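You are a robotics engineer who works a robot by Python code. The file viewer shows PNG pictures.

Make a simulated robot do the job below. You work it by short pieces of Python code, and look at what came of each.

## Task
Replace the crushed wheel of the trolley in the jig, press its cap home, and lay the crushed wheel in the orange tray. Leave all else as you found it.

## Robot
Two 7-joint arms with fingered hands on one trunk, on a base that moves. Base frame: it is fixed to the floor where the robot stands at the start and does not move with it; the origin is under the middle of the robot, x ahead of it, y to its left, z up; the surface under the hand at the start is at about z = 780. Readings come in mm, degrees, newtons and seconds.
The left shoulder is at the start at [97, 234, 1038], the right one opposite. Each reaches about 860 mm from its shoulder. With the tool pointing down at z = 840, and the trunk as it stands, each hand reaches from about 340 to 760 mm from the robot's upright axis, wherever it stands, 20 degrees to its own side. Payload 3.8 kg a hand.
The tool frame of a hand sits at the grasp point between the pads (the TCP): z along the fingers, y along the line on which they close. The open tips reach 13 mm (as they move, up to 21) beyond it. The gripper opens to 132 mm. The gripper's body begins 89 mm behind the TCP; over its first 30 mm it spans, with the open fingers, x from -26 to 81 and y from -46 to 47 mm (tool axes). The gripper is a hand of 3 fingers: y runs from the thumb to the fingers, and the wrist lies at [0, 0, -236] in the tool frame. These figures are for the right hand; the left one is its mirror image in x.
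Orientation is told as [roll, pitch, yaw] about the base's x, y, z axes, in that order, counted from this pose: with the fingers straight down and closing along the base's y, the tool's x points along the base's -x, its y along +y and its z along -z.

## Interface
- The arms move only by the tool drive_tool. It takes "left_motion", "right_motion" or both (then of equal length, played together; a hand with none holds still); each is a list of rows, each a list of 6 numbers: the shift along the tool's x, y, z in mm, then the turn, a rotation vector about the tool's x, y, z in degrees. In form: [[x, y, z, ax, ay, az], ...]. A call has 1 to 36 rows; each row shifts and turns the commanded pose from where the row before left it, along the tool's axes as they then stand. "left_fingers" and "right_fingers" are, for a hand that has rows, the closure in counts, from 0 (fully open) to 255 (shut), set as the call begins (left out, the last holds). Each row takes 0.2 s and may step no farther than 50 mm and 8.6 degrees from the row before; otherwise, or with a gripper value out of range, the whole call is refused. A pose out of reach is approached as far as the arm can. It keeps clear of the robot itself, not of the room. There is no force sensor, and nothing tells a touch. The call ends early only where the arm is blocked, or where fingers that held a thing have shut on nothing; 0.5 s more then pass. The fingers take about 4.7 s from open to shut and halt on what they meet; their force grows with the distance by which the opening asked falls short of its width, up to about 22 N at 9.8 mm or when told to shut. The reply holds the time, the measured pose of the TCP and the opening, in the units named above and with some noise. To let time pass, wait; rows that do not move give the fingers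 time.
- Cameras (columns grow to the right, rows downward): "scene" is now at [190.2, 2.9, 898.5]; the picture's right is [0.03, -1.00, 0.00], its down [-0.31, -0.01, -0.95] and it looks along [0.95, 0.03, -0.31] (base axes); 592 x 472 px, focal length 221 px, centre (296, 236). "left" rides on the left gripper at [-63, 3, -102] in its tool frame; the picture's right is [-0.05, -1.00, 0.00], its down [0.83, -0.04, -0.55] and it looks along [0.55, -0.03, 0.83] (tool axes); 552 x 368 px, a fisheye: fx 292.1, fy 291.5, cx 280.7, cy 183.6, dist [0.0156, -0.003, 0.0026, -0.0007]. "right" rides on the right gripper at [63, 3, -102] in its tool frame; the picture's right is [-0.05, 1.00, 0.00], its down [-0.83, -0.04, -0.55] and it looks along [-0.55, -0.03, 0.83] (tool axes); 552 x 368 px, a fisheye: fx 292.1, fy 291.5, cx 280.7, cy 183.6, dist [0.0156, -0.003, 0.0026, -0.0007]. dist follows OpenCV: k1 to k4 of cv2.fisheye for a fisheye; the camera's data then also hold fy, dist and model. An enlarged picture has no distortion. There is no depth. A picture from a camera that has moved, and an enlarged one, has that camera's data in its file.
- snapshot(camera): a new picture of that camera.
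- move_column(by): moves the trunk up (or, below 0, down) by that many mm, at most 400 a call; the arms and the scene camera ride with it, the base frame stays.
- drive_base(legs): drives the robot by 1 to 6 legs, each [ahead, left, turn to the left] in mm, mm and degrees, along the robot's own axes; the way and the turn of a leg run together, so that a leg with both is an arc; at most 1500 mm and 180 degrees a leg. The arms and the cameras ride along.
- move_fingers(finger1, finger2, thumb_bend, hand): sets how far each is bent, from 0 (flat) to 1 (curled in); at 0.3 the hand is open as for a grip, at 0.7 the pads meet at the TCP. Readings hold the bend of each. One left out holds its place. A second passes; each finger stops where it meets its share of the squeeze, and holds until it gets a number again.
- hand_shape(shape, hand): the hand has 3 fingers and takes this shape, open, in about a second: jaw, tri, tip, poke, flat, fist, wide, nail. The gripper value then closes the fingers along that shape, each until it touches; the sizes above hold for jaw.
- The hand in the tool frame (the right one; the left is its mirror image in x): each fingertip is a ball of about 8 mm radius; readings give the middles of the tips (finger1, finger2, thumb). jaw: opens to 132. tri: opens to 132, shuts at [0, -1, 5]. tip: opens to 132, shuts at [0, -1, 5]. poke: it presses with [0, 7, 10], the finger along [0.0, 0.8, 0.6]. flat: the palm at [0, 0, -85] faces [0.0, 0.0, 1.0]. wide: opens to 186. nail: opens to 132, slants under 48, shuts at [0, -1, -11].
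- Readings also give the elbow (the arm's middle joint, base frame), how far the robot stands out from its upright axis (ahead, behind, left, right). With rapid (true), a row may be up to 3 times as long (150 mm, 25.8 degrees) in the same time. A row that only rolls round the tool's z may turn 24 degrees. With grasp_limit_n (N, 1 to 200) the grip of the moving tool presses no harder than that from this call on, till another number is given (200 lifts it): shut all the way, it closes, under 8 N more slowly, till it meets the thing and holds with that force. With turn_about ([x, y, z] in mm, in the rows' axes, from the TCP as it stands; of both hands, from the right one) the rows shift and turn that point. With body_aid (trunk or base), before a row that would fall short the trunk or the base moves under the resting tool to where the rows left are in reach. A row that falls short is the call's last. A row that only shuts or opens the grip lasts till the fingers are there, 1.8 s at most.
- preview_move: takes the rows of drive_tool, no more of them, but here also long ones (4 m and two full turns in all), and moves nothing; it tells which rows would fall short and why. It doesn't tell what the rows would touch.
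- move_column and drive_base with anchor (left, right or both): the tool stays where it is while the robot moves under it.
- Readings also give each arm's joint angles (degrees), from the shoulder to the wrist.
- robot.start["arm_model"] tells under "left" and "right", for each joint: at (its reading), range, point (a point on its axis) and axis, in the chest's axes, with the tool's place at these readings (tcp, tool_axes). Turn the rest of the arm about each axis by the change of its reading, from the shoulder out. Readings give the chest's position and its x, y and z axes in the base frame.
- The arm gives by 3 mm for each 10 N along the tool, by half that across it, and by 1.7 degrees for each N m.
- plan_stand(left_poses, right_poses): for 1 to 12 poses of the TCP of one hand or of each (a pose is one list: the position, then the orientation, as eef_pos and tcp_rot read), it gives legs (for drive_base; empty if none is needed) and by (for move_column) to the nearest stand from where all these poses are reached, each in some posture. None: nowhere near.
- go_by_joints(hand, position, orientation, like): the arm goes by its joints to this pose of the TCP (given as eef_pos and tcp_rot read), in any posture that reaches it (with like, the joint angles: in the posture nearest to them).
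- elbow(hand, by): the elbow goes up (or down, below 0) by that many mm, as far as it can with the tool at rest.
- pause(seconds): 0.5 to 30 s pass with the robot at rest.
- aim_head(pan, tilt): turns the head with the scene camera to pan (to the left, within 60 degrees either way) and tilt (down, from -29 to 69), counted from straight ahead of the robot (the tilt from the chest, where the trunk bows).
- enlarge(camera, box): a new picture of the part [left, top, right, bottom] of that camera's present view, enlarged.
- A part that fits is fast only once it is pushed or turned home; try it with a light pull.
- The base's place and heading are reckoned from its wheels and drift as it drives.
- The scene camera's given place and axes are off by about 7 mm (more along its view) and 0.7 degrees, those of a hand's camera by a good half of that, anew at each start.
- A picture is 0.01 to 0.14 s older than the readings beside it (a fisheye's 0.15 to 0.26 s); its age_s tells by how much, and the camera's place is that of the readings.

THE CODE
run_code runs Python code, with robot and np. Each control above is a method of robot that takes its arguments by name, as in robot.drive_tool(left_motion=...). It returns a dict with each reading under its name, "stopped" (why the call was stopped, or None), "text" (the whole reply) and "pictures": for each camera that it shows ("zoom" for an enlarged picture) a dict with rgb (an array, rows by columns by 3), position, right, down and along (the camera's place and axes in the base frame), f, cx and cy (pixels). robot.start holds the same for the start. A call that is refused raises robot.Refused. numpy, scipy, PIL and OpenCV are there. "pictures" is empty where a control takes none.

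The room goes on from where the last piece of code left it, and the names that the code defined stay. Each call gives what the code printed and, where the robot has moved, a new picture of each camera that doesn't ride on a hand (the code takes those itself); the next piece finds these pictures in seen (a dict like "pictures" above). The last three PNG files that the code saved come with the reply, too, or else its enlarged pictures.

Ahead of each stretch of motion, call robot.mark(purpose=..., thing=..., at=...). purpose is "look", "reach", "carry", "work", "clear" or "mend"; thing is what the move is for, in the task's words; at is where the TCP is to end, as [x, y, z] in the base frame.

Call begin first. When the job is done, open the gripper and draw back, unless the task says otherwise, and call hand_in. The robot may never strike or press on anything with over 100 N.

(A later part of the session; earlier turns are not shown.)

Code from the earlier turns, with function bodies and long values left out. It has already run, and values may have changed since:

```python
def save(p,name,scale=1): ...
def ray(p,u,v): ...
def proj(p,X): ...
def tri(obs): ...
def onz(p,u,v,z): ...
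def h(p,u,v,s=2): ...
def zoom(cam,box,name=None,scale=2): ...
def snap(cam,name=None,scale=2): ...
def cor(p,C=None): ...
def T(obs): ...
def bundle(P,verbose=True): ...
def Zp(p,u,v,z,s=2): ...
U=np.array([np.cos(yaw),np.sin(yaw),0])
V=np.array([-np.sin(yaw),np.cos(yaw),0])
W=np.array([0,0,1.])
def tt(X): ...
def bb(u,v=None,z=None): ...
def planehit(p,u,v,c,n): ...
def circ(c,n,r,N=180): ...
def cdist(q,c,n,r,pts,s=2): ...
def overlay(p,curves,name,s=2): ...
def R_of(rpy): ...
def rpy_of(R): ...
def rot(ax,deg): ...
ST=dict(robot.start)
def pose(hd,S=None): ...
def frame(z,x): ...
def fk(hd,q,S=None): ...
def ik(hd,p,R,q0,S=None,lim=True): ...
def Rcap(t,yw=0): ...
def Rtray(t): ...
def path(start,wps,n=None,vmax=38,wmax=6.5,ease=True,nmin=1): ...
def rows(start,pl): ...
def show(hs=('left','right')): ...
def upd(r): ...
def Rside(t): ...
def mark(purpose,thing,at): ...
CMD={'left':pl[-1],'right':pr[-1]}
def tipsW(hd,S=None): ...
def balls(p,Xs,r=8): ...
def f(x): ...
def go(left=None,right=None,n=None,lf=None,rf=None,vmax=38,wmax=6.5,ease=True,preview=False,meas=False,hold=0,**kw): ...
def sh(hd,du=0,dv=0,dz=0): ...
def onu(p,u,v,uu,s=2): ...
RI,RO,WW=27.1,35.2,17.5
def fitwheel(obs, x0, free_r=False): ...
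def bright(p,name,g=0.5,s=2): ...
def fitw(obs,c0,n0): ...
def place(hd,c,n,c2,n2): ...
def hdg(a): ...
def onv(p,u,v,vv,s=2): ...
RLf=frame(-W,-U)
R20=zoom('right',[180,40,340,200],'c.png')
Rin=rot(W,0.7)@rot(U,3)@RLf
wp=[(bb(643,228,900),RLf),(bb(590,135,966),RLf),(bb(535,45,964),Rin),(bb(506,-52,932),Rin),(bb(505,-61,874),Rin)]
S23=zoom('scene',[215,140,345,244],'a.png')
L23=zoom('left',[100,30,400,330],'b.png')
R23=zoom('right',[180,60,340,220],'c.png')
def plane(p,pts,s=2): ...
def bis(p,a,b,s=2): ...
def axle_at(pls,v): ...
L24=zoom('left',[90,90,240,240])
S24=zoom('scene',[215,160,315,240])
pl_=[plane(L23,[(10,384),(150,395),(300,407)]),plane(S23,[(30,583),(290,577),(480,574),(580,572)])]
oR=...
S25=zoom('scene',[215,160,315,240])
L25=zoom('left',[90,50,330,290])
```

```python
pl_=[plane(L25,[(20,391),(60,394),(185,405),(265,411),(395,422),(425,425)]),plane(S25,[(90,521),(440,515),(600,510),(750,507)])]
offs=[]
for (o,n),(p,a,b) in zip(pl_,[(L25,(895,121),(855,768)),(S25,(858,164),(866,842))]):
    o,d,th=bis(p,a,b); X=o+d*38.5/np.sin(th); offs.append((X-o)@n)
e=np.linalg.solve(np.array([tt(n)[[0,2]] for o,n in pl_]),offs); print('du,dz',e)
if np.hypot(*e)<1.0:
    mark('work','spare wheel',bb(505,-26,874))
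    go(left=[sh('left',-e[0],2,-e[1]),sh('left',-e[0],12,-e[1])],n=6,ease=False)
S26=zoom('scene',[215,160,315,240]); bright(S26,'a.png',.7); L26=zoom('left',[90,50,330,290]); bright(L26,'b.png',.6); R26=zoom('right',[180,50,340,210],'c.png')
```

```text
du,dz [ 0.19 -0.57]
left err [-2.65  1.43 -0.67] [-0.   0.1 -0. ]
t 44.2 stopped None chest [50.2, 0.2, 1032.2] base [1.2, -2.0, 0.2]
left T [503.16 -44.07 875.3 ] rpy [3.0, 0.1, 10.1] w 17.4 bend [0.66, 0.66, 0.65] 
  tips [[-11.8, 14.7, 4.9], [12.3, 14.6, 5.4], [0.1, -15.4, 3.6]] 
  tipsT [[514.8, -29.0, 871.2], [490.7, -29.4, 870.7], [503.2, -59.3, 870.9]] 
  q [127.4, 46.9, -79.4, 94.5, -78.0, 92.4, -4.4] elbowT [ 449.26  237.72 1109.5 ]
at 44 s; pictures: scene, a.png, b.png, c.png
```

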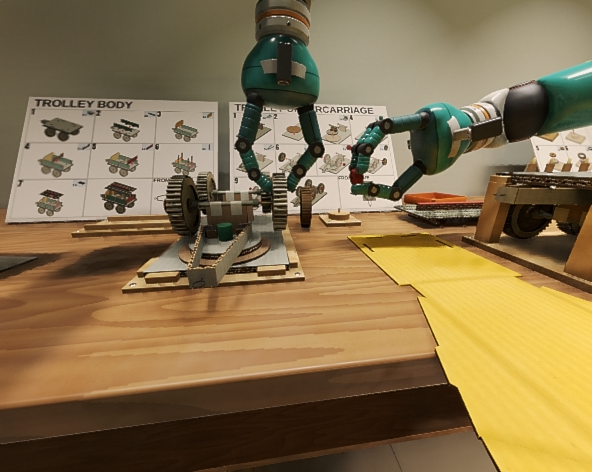

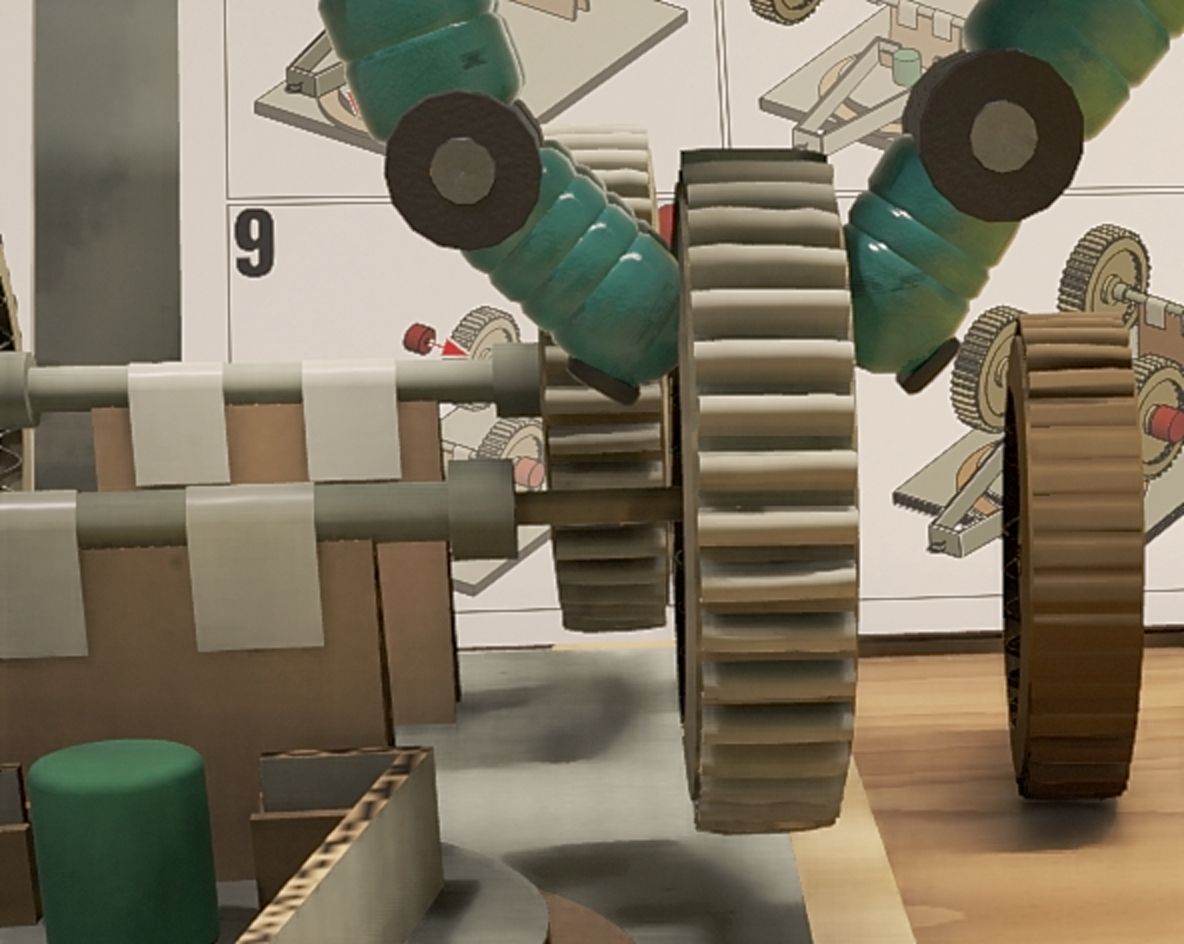

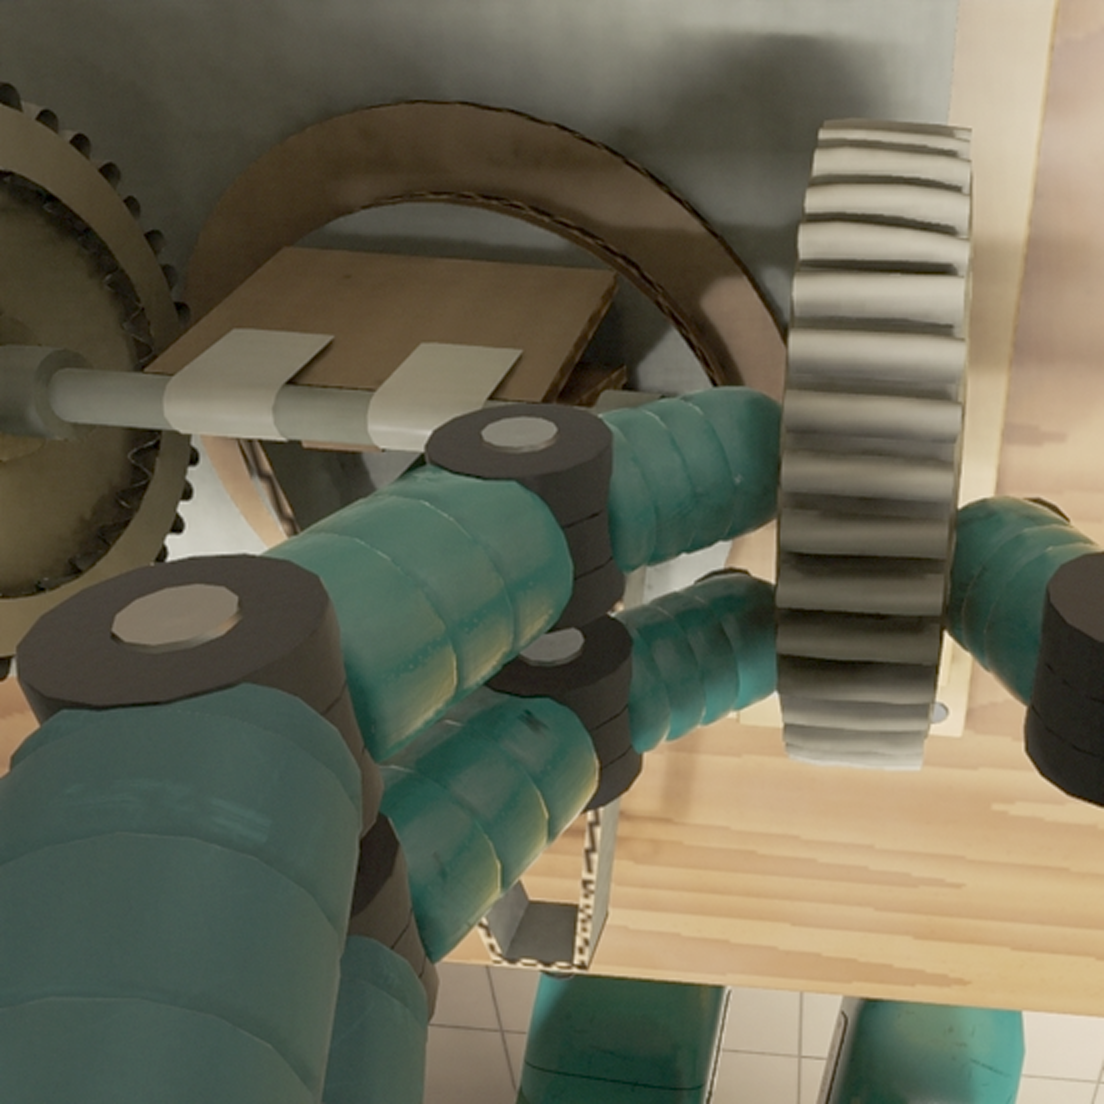

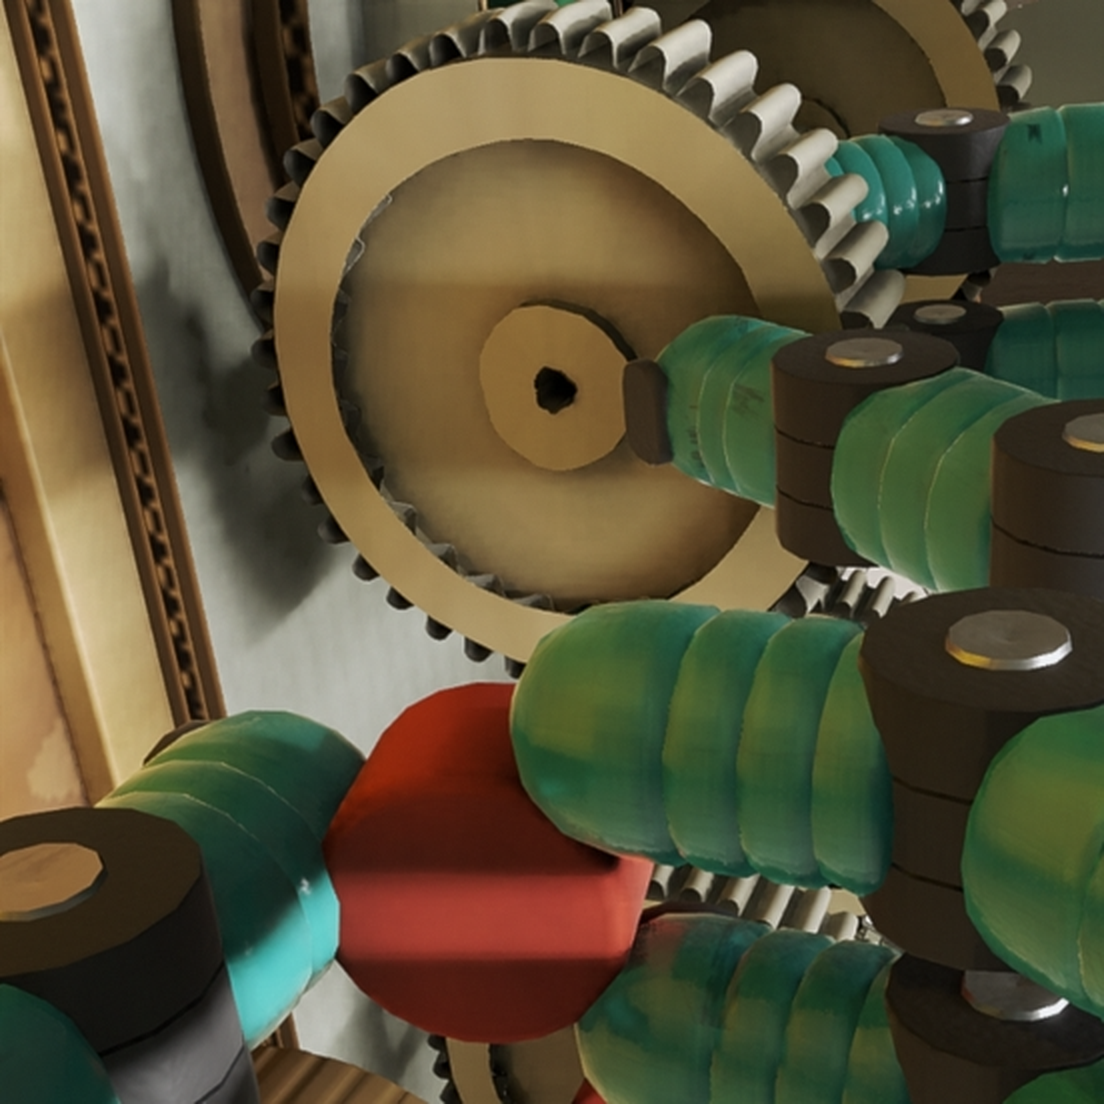

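```python
go(left=[sh('left',0.2,3,-0.7),sh('left',0.3,20,-0.9)],n=7)
S27=zoom('scene',[215,160,315,240]); bright(S27,'a.png',.7); L27=zoom('left',[90,50,330,290]); bright(L27,'b.png',.6); R27=zoom('right',[180,50,340,210],'c.png')
```

```text
left err [-2.72 -0.06 -0.17] [-0.   0.1 -0. ]
t 45.9 stopped None chest [50.0, -0.2, 1030.8] base [1.2, -2.0, 0.2]
left T [503.38 -25.56 874.9 ] rpy [3.0, 0.1, 10.1] w 17.3 bend [0.66, 0.66, 0.65] 
  tips [[-11.8, 14.7, 4.9], [12.3, 14.6, 5.4], [0.1, -15.4, 3.6]] 
  tipsT [[515.0, -10.5, 870.8], [490.9, -10.8, 870.3], [503.5, -40.7, 870.5]] 
  q [127.7, 50.5, -80.4, 97.5, -77.2, 91.6, -5.0] elbowT [ 444.63  259.36 1110.6 ]
at 46 s; pictures: scene, a.png, b.png, c.png
```

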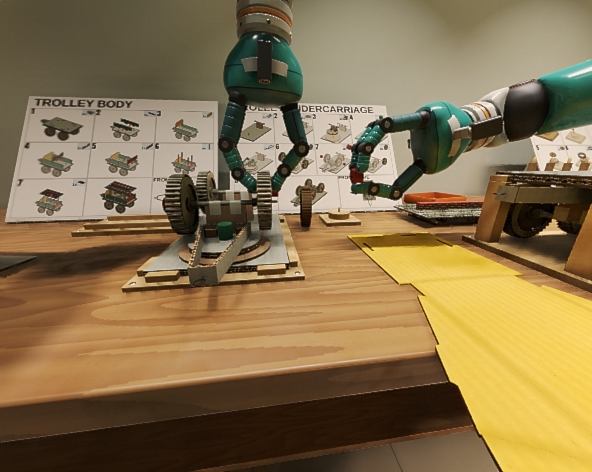

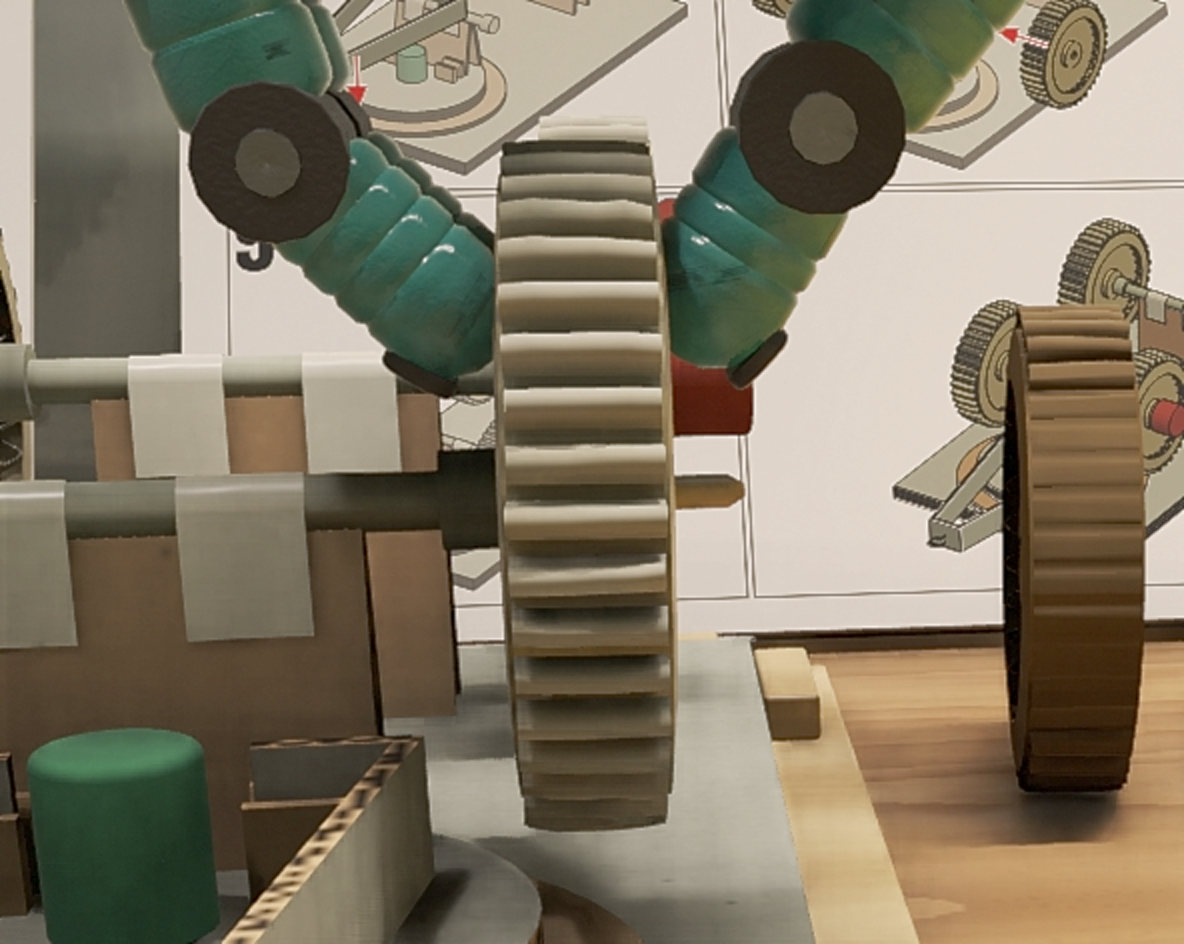

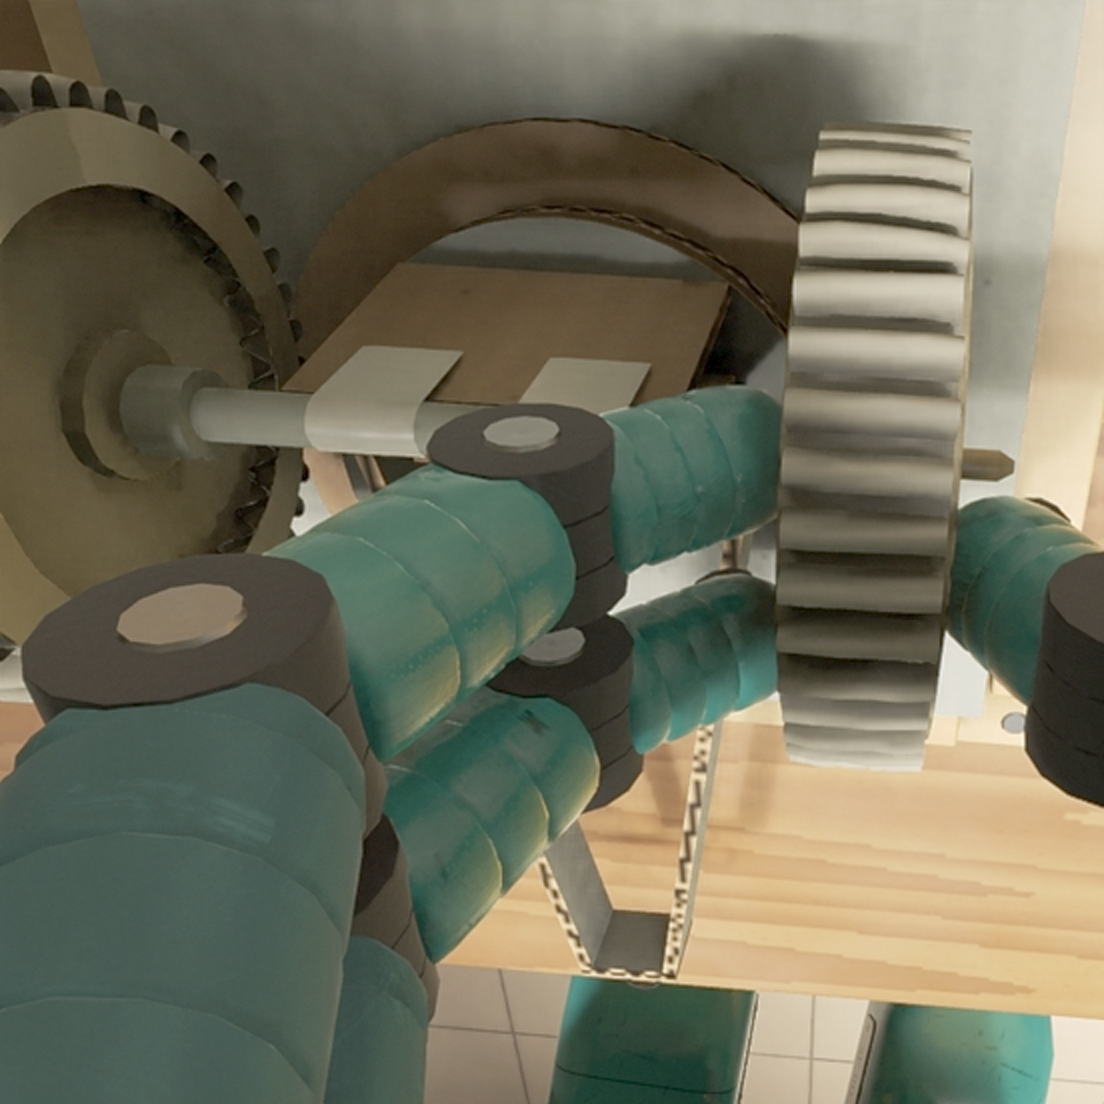

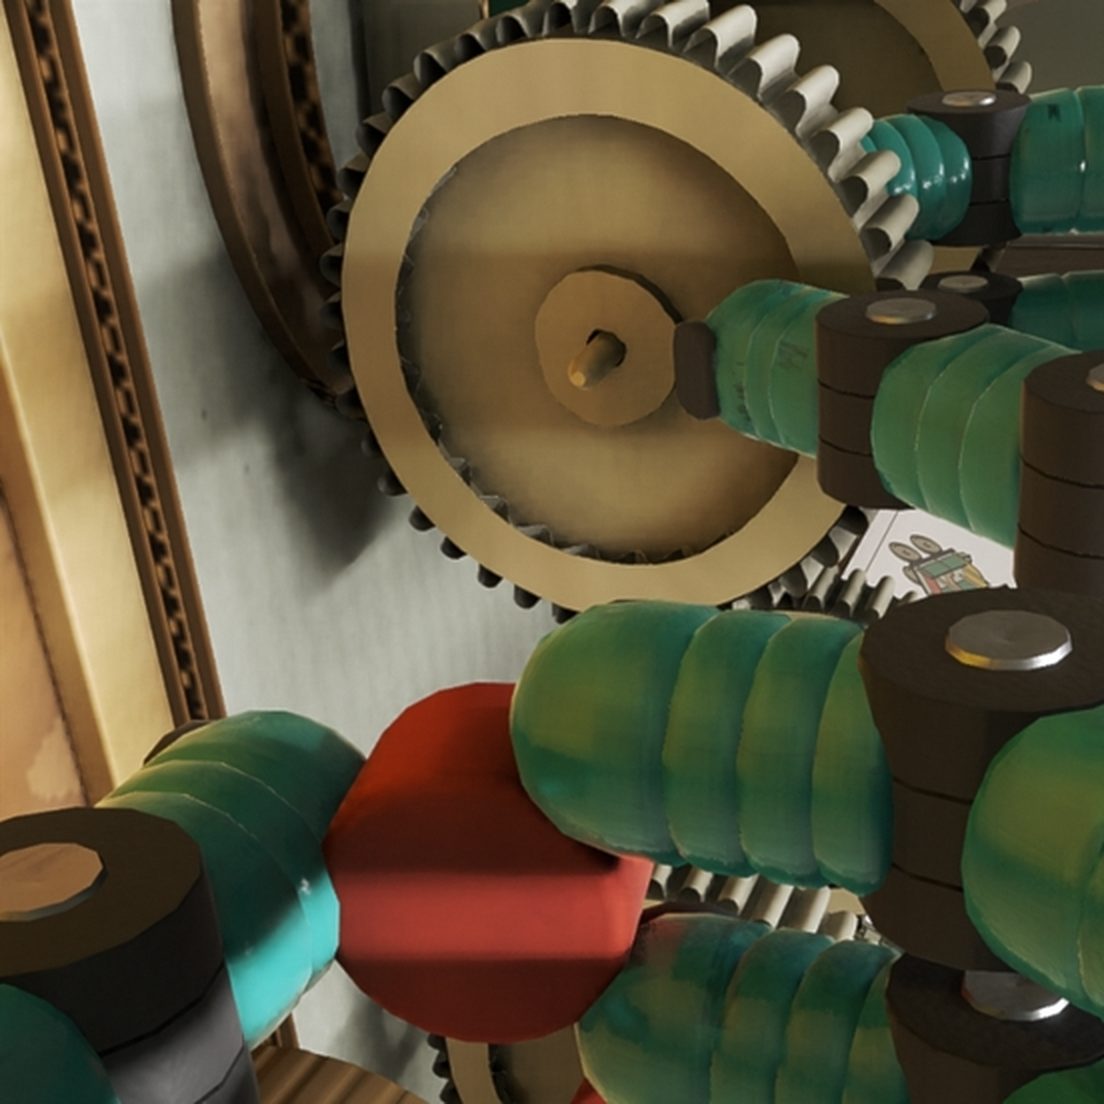

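```python
mark('clear','spare wheel',bb(475,0,965))
go(left=[sh('left',0,0,-0.6)],n=1,hold=2,lf=180)
mark('carry','cap',bb(505.5,-38.5,863.3))
pr_,_=pose('right'); d=bb(505.5,-54,863.3)-pr_; d=tt(d); print(d)
go(left=[sh('left',0,0,38),(bb(475,0,965),RLf)],right=[sh('right',d[0],d[1]*0.45,d[2]*0.45),sh('right',d[0],d[1]-14,d[2]),sh('right',*d)],n=12,preview=True)
pl=path(CMD['left'],[sh('left',0,0,38),(bb(475,0,965),RLf)],7); pl+= [pl[-1]]*6
pr=path(CMD['right'],[sh('right',d[0],d[1]-16,d[2]),sh('right',*d)],11); pr=[CMD['right']]*2+pr
for a,b in zip(pl,pr): print(tt(a[0]),tt(b[0]))
upd(robot.drive_tool(left_motion=rows(CMD['left'],pl),right_motion=rows(CMD['right'],pr))); CMD['left']=pl[-1]; CMD['right']=pr[-1]; show()
def zat(cam,X,half,name=None,g=1):
    p=snap(cam); u,v=proj(cor(p),X)[0]; Hh,Ww=p['rgb'].shape[:2]; hv=half*(0.8 if cam=='scene' else 1)
    u=np.clip(u,half,Ww-half); v=np.clip(v,hv,Hh-hv); z=zoom(cam,[u-half,v-hv,u+half,v+hv])
    if name: bright(z,name,g)
    return z
S28=zoom('scene',[215,160,315,240]); bright(S28,'a.png',.7); L28=zat('left',bb(505,-45,849),45,'b.png',.7); R28=zoom('right',[170,70,330,230],'c.png')
```

```text
left err [-1.52  1.06  0.83] [-0.   0.1 -0. ]
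t 47.5 stopped None chest [50.0, -0.2, 1030.8] base [1.2, -2.0, 0.2]
left T [504.58 -24.44 875.3 ] rpy [3.0, 0.1, 10.1] w 39.4 bend [0.58, 0.59, 0.58] 
  tips [[-12.4, 26.4, 4.9], [11.6, 26.8, 5.0], [-0.1, -28.5, 3.2]] 
  tipsT [[516.7, 2.3, 871.8], [492.6, 2.4, 871.7], [505.0, -52.7, 870.6]] 
  q [127.6, 50.4, -80.5, 97.5, -77.3, 91.6, -5.0] elbowT [ 446.42  258.56 1109.8 ]
[ -0.09  94.17 -32.  ]
12 every row is in reach
left fingertips at the last pose, as now bent (base frame): [[475.0, 108.0, 959.0], [451.0, 104.0, 959.0], [472.0, 52.0, 960.0]]
right fingertips at the last pose, as now bent (base frame): [[496.0, 22.0, 860.0], [520.0, 28.0, 862.0], [508.0, 24.0, 832.0]]
[506.11 -25.5  880.92] [ 505.5  -148.83  895.27]
[506.11 -25.5  899.47] [ 505.5  -148.83  895.27]
[505.89 -25.32 916.72] [ 505.5  -146.76  893.62]
[501.3  -21.56 932.72] [ 505.48 -140.47  888.87]
[491.9  -13.86 947.65] [ 505.46 -130.13  881.94]
[479.57  -3.74 960.91] [ 505.45 -119.58  875.98]
[475.  -0. 965.] [ 505.44 -108.83  871.07]
[475.  -0. 965.] [505.43 -97.93 867.28]
[475.  -0. 965.] [505.42 -86.87 864.7 ]
[475.  -0. 965.] [505.41 -75.71 863.41]
[475.  -0. 965.] [505.41 -64.35 863.27]
[475.  -0. 965.] [505.41 -57.09 863.27]
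[475.  -0. 965.] [505.41 -54.67 863.27]
t 50.6 stopped None chest [50.0, -0.2, 1030.8] base [1.2, -2.0, 0.2]
left T [474.73   2.19 962.3 ] rpy [0.2, -0.1, 9.5] w 39.4 bend [0.58, 0.59, 0.58] 
  tips [[-12.4, 26.4, 4.9], [11.6, 26.8, 5.0], [-0.1, -28.5, 3.2]] 
  tipsT [[487.1, 28.6, 957.5], [463.1, 29.0, 957.4], [474.9, -26.3, 959.0]] 
  q [133.6, 58.2, -73.5, 103.3, -69.0, 97.7, -3.5] elbowT [ 425.13  295.84 1149.7 ]
right T [504.6  -54.95 862.4 ] rpy [73.5, -0.1, 9.3] w 15.6 bend [0.77, 0.76, 0.57] 
  tips [[11.8, -3.9, -4.2], [-11.5, -2.9, -2.9], [-0.6, -31.6, 4.7]] 
  tipsT [[492.8, -60.1, 859.8], [516.1, -58.6, 860.5], [505.2, -59.4, 830.8]] 
  q [98.7, 62.3, -76.0, 95.8, -17.7, 41.4, 90.3] elbowT [ 286.77 -475.62  997.3 ]
at 51 s; pictures: scene, a.png, b.png, c.png
```

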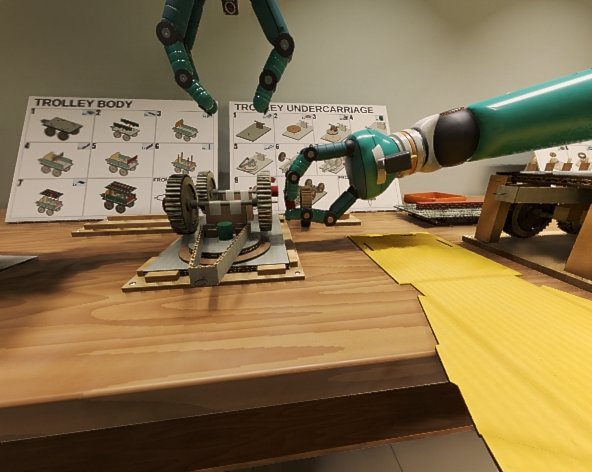

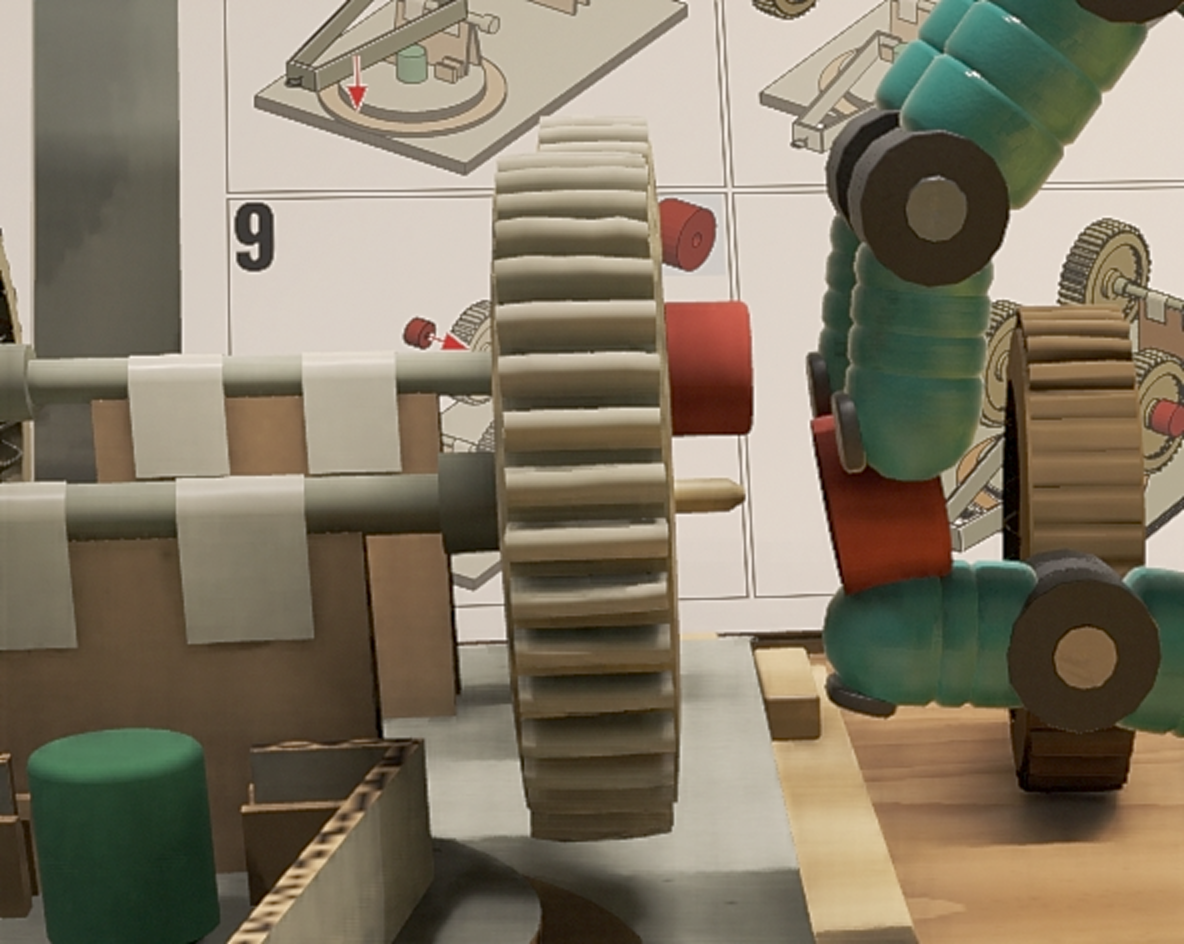

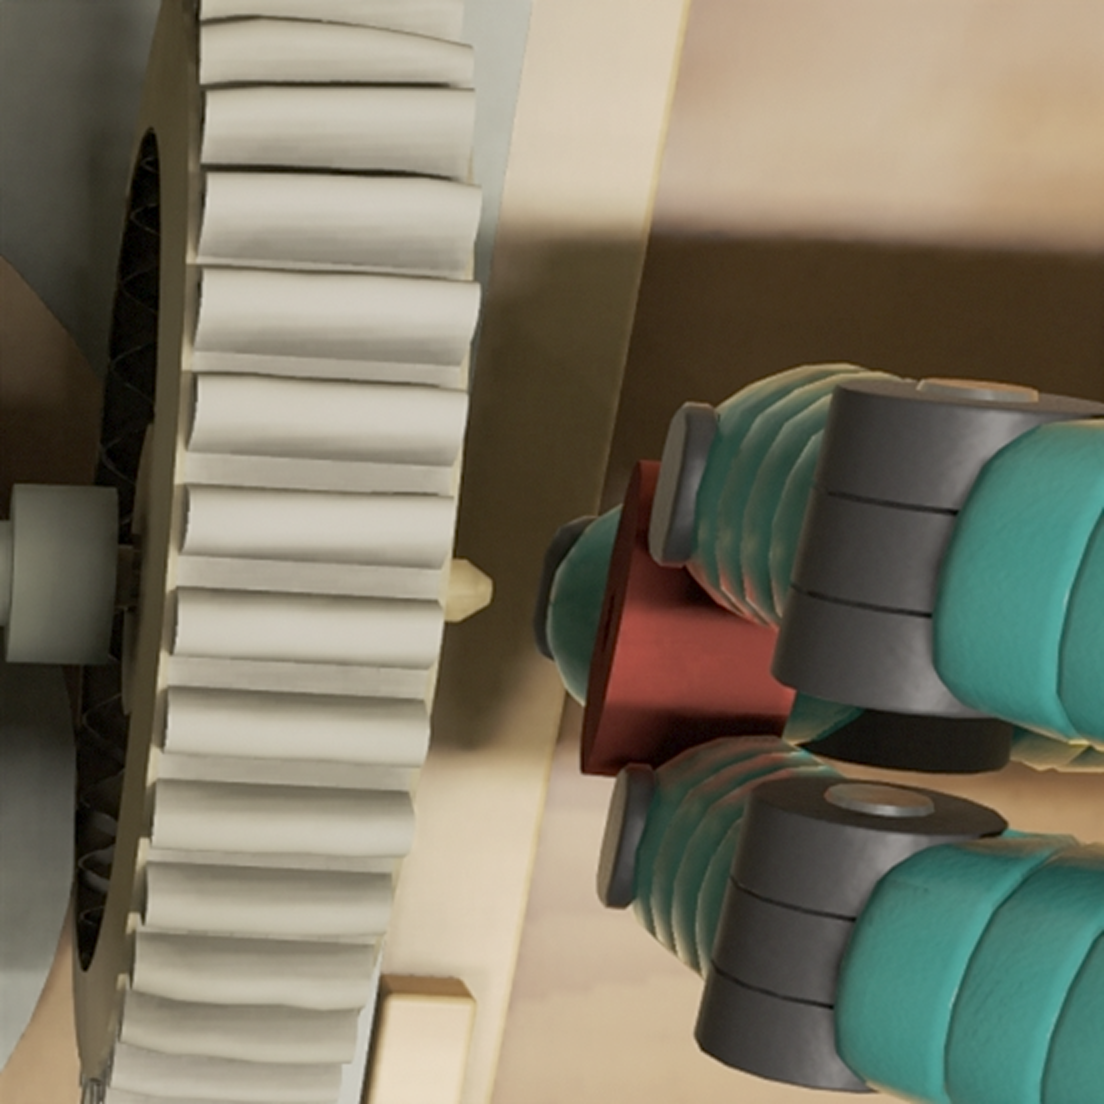

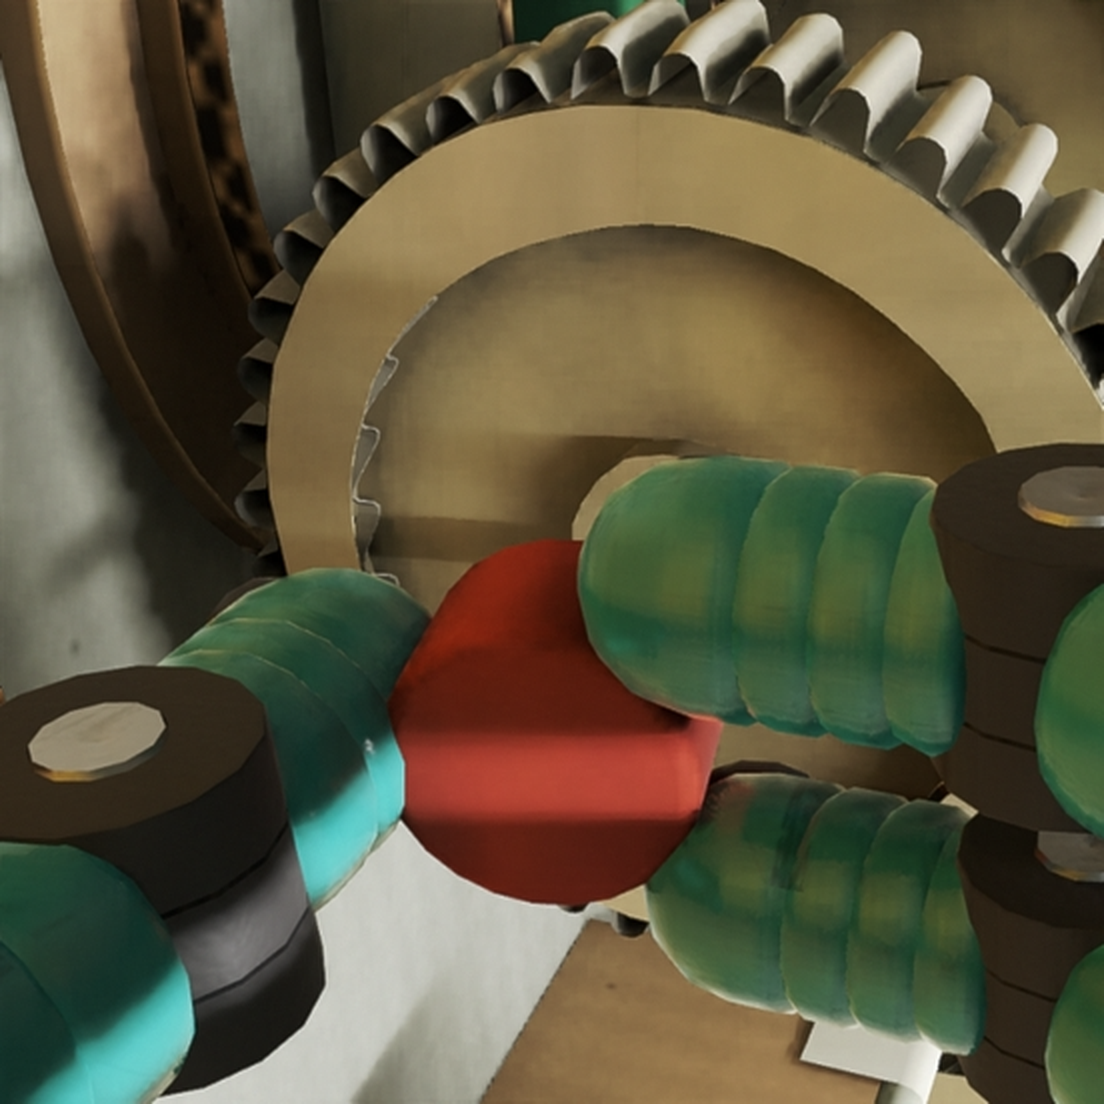

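```python
upd(robot.elbow(hand='right',by=95)); show(['right'])
m=CMD['right'][0]+bb(0,2.3,-15.5); D=rot(W,5.5)@rot(U,6.5)
tg=(m+bb(1.4,5,1.3)+D@(CMD['right'][0]-m),D@CMD['right'][1]); print(tt(tg[1][:,2]),tt(tg[0]-236*tg[1][:,2]))
def clear_fore(w,e):
    G=np.array([[u,v,z] for u in np.linspace(335,492,40) for v,z in [(-335,888),(-343,891),(-380,891),(-420,891),(-460,891)]]+[[u,v,876] for u in(400,418,436) for v in(-275,-290,-320)])
    d=e-w; t=np.clip((G-w)@d/(d@d),0,1); return np.linalg.norm(G-(w+t[:,None]*d),axis=1).min()
q,e,pts=ik('right',*tg,np.array(ST['right_joint angles'])); cl=clear_fore(tt(pts[5]),tt(pts[3])); print(tt(pts[3]),cl)
if cl>52:
    go(right=[tg],n=4); p,R=pose('right'); print(clear_fore(tt(p-236*R[:,2]),tt(ST['right_elbow'])))
S29=zoom('scene',[215,160,315,240]); bright(S29,'a.png',.7); L29=zat('left',bb(505,-45,849),45,'b.png',.7); S29b=zoom('scene',[330,60,592,270],'c.png')
```

```text
t 52.0 stopped None chest [49.9, -0.2, 1031.3] base [1.2, -2.0, 0.2]
right T [504.58 -55.05 862.4 ] rpy [73.5, -0.2, 9.3] w 15.6 bend [0.77, 0.76, 0.57] 
  tips [[11.8, -3.9, -4.2], [-11.5, -2.9, -2.9], [-0.6, -31.6, 4.7]] 
  tipsT [[492.8, -60.2, 859.8], [516.1, -58.7, 860.5], [505.3, -59.5, 830.8]] 
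  q [123.2, 60.8, -112.5, 95.6, 21.7, 42.2, 59.1] elbowT [ 305.92 -446.87 1083.7 ]
[-0.09  0.98 -0.17] [ 529.49 -282.87  904.38]
[ 324.04 -428.56 1065.98] 50.814687715217204
at 52 s; pictures: scene, a.png, b.png, c.png
```

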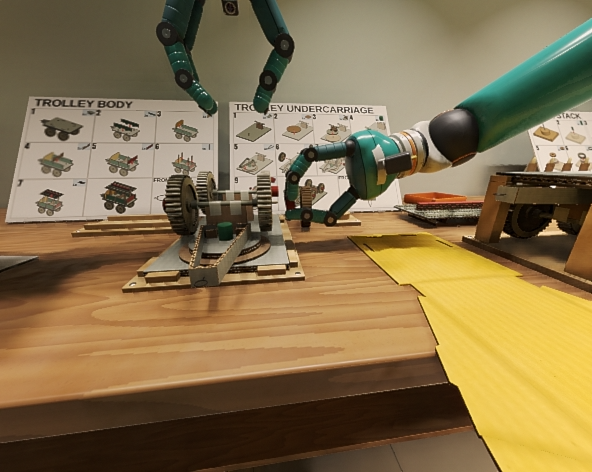

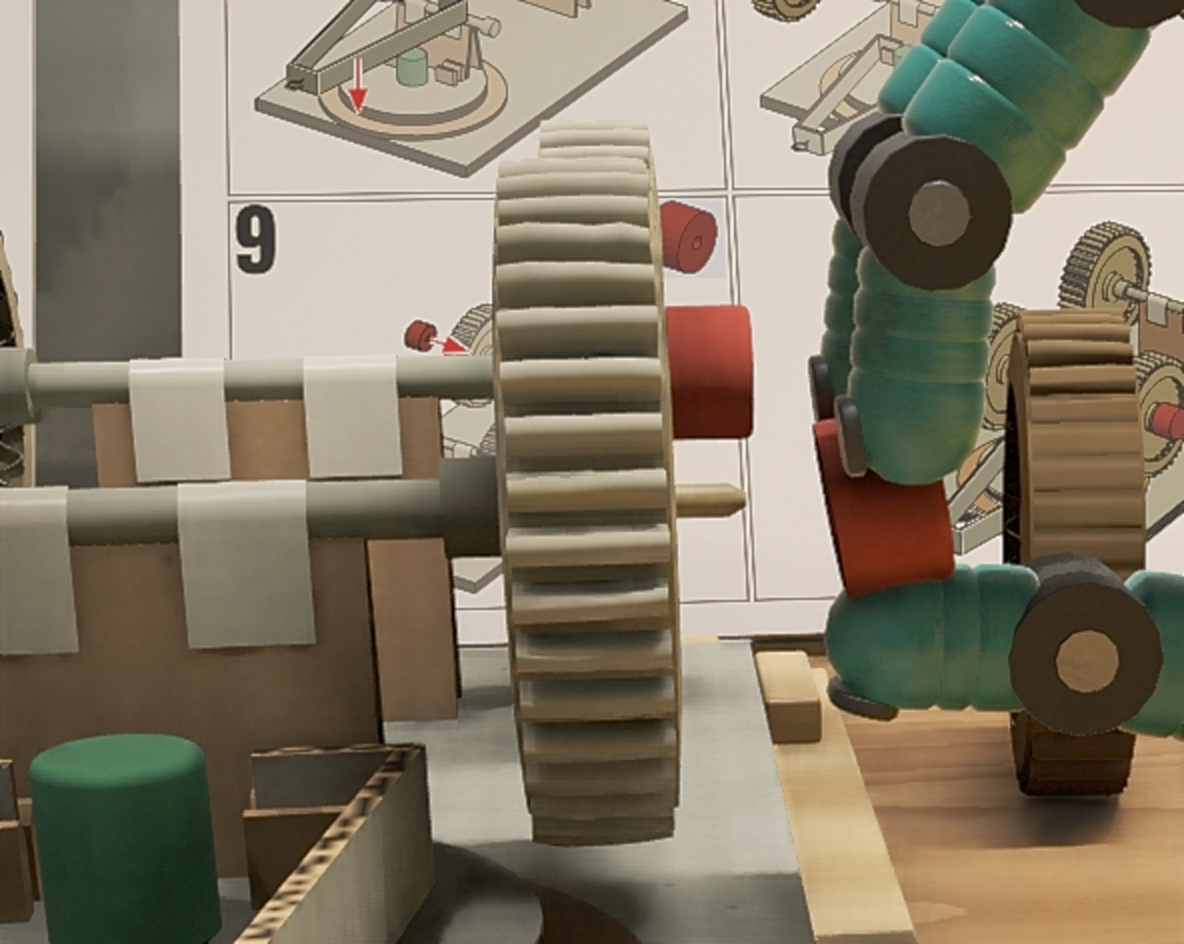

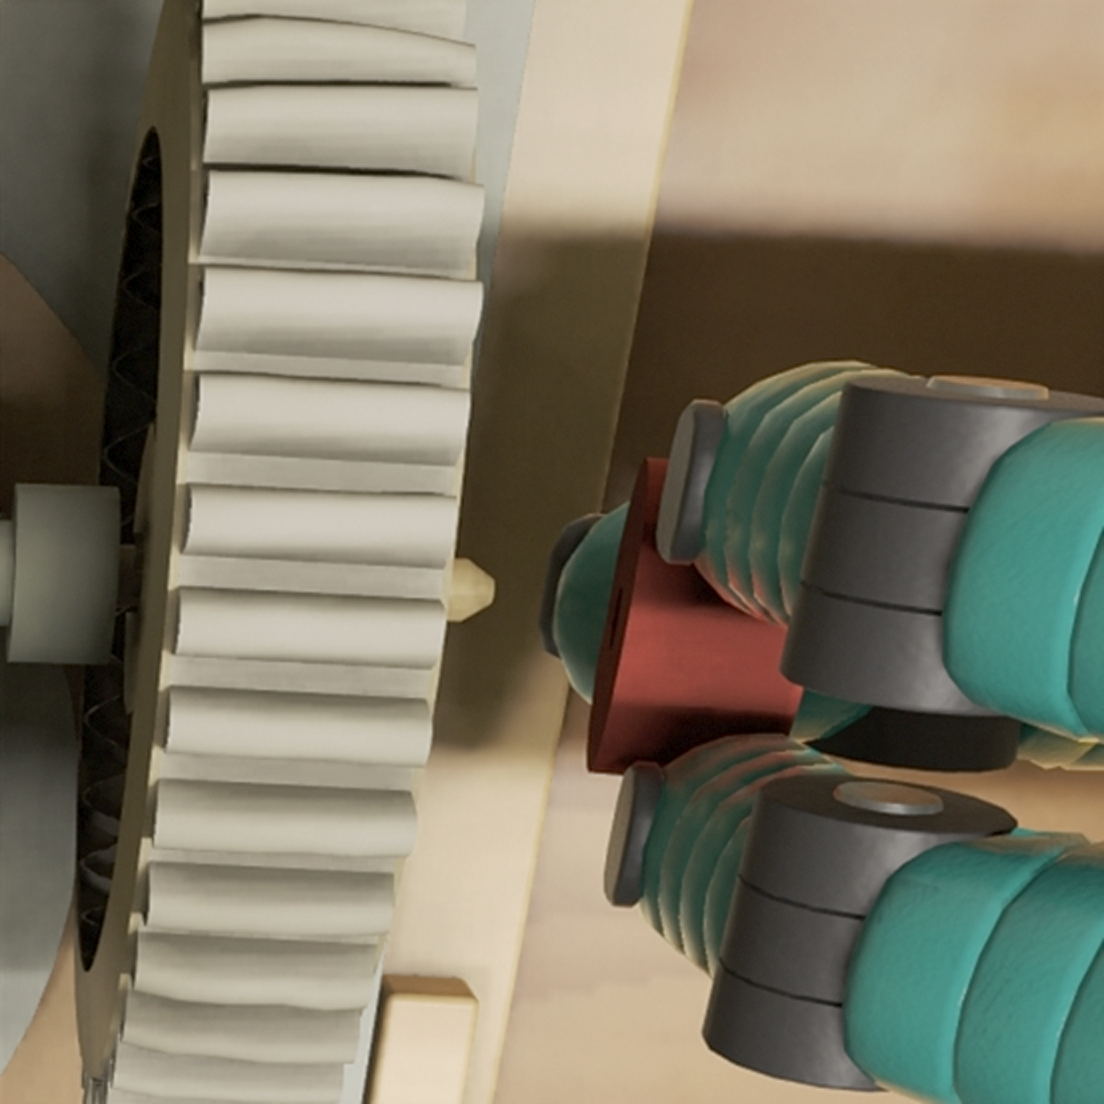

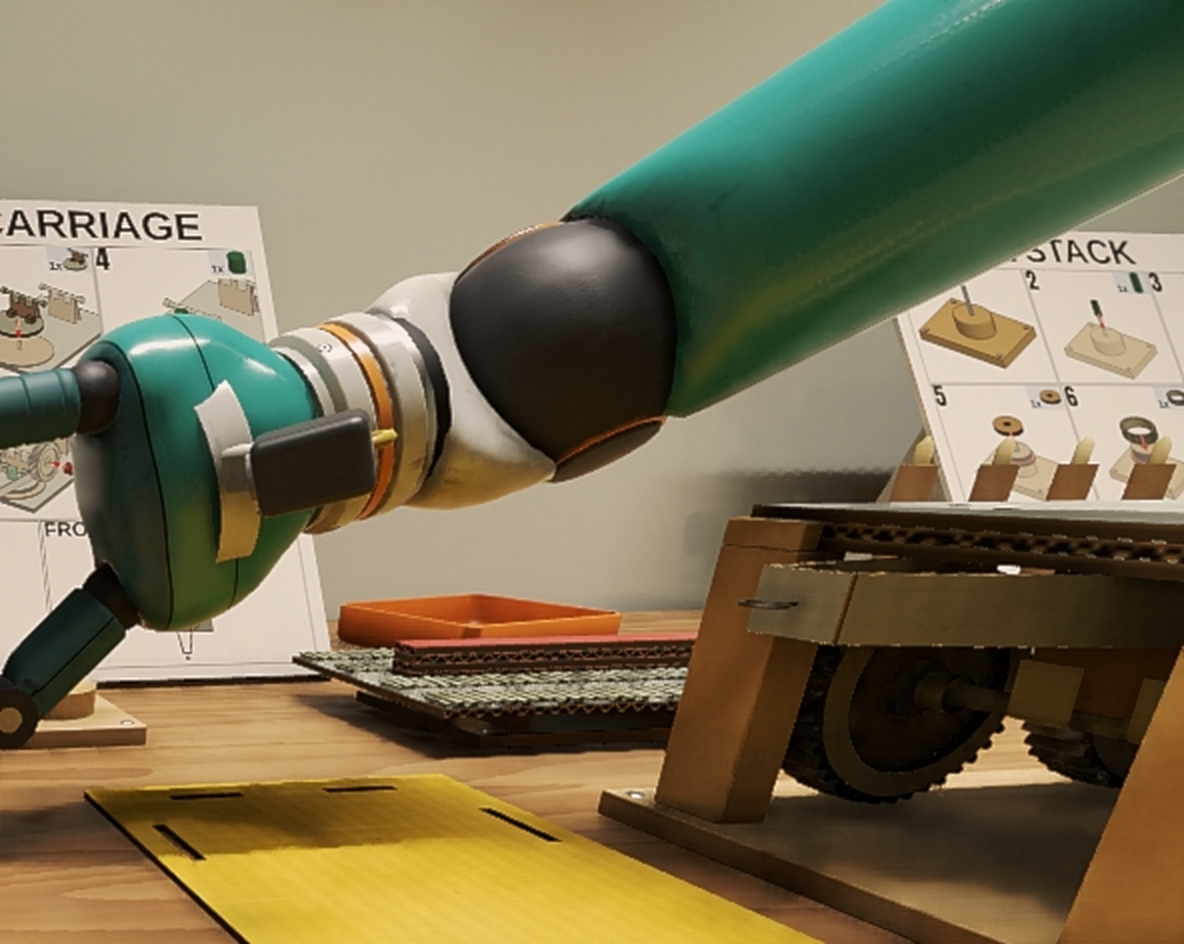

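```python
m=CMD['right'][0]+bb(0,2.3,-15.5); D=rot(W,5.5)@rot(U,6)
tg=(m+bb(1.3,5,1.3)+D@(CMD['right'][0]-m),D@CMD['right'][1])
go(right=[tg],n=4); p,R=pose('right'); print(clear_fore(tt(p-236*R[:,2]),tt(ST['right_elbow'])))
S30=zoom('scene',[215,160,315,240]); bright(S30,'a.png',.7); L30=zat('left',bb(505,-45,849),45,'b.png',.7); S30b=zoom('scene',[330,60,592,270],'c.png')
```

```text
right err [-0.1   0.27 -0.25] [-0.1  -0.01 -0.3 ]
t 53.2 stopped None chest [49.9, -0.2, 1031.2] base [1.2, -2.0, 0.2]
right T [506.98 -50.99 864.  ] rpy [79.6, 0.0, 14.6] w 15.6 bend [0.77, 0.76, 0.57] 
  tips [[11.8, -3.9, -4.2], [-11.5, -2.9, -2.9], [-0.6, -31.6, 4.7]] 
  tipsT [[495.7, -56.9, 860.9], [518.7, -53.3, 861.7], [507.7, -52.0, 832.1]] 
  q [118.7, 57.0, -109.5, 87.7, 21.9, 52.7, 57.4] elbowT [ 321.58 -434.35 1061.  ]
51.60115680614882
at 53 s; pictures: scene, a.png, b.png, c.png
```

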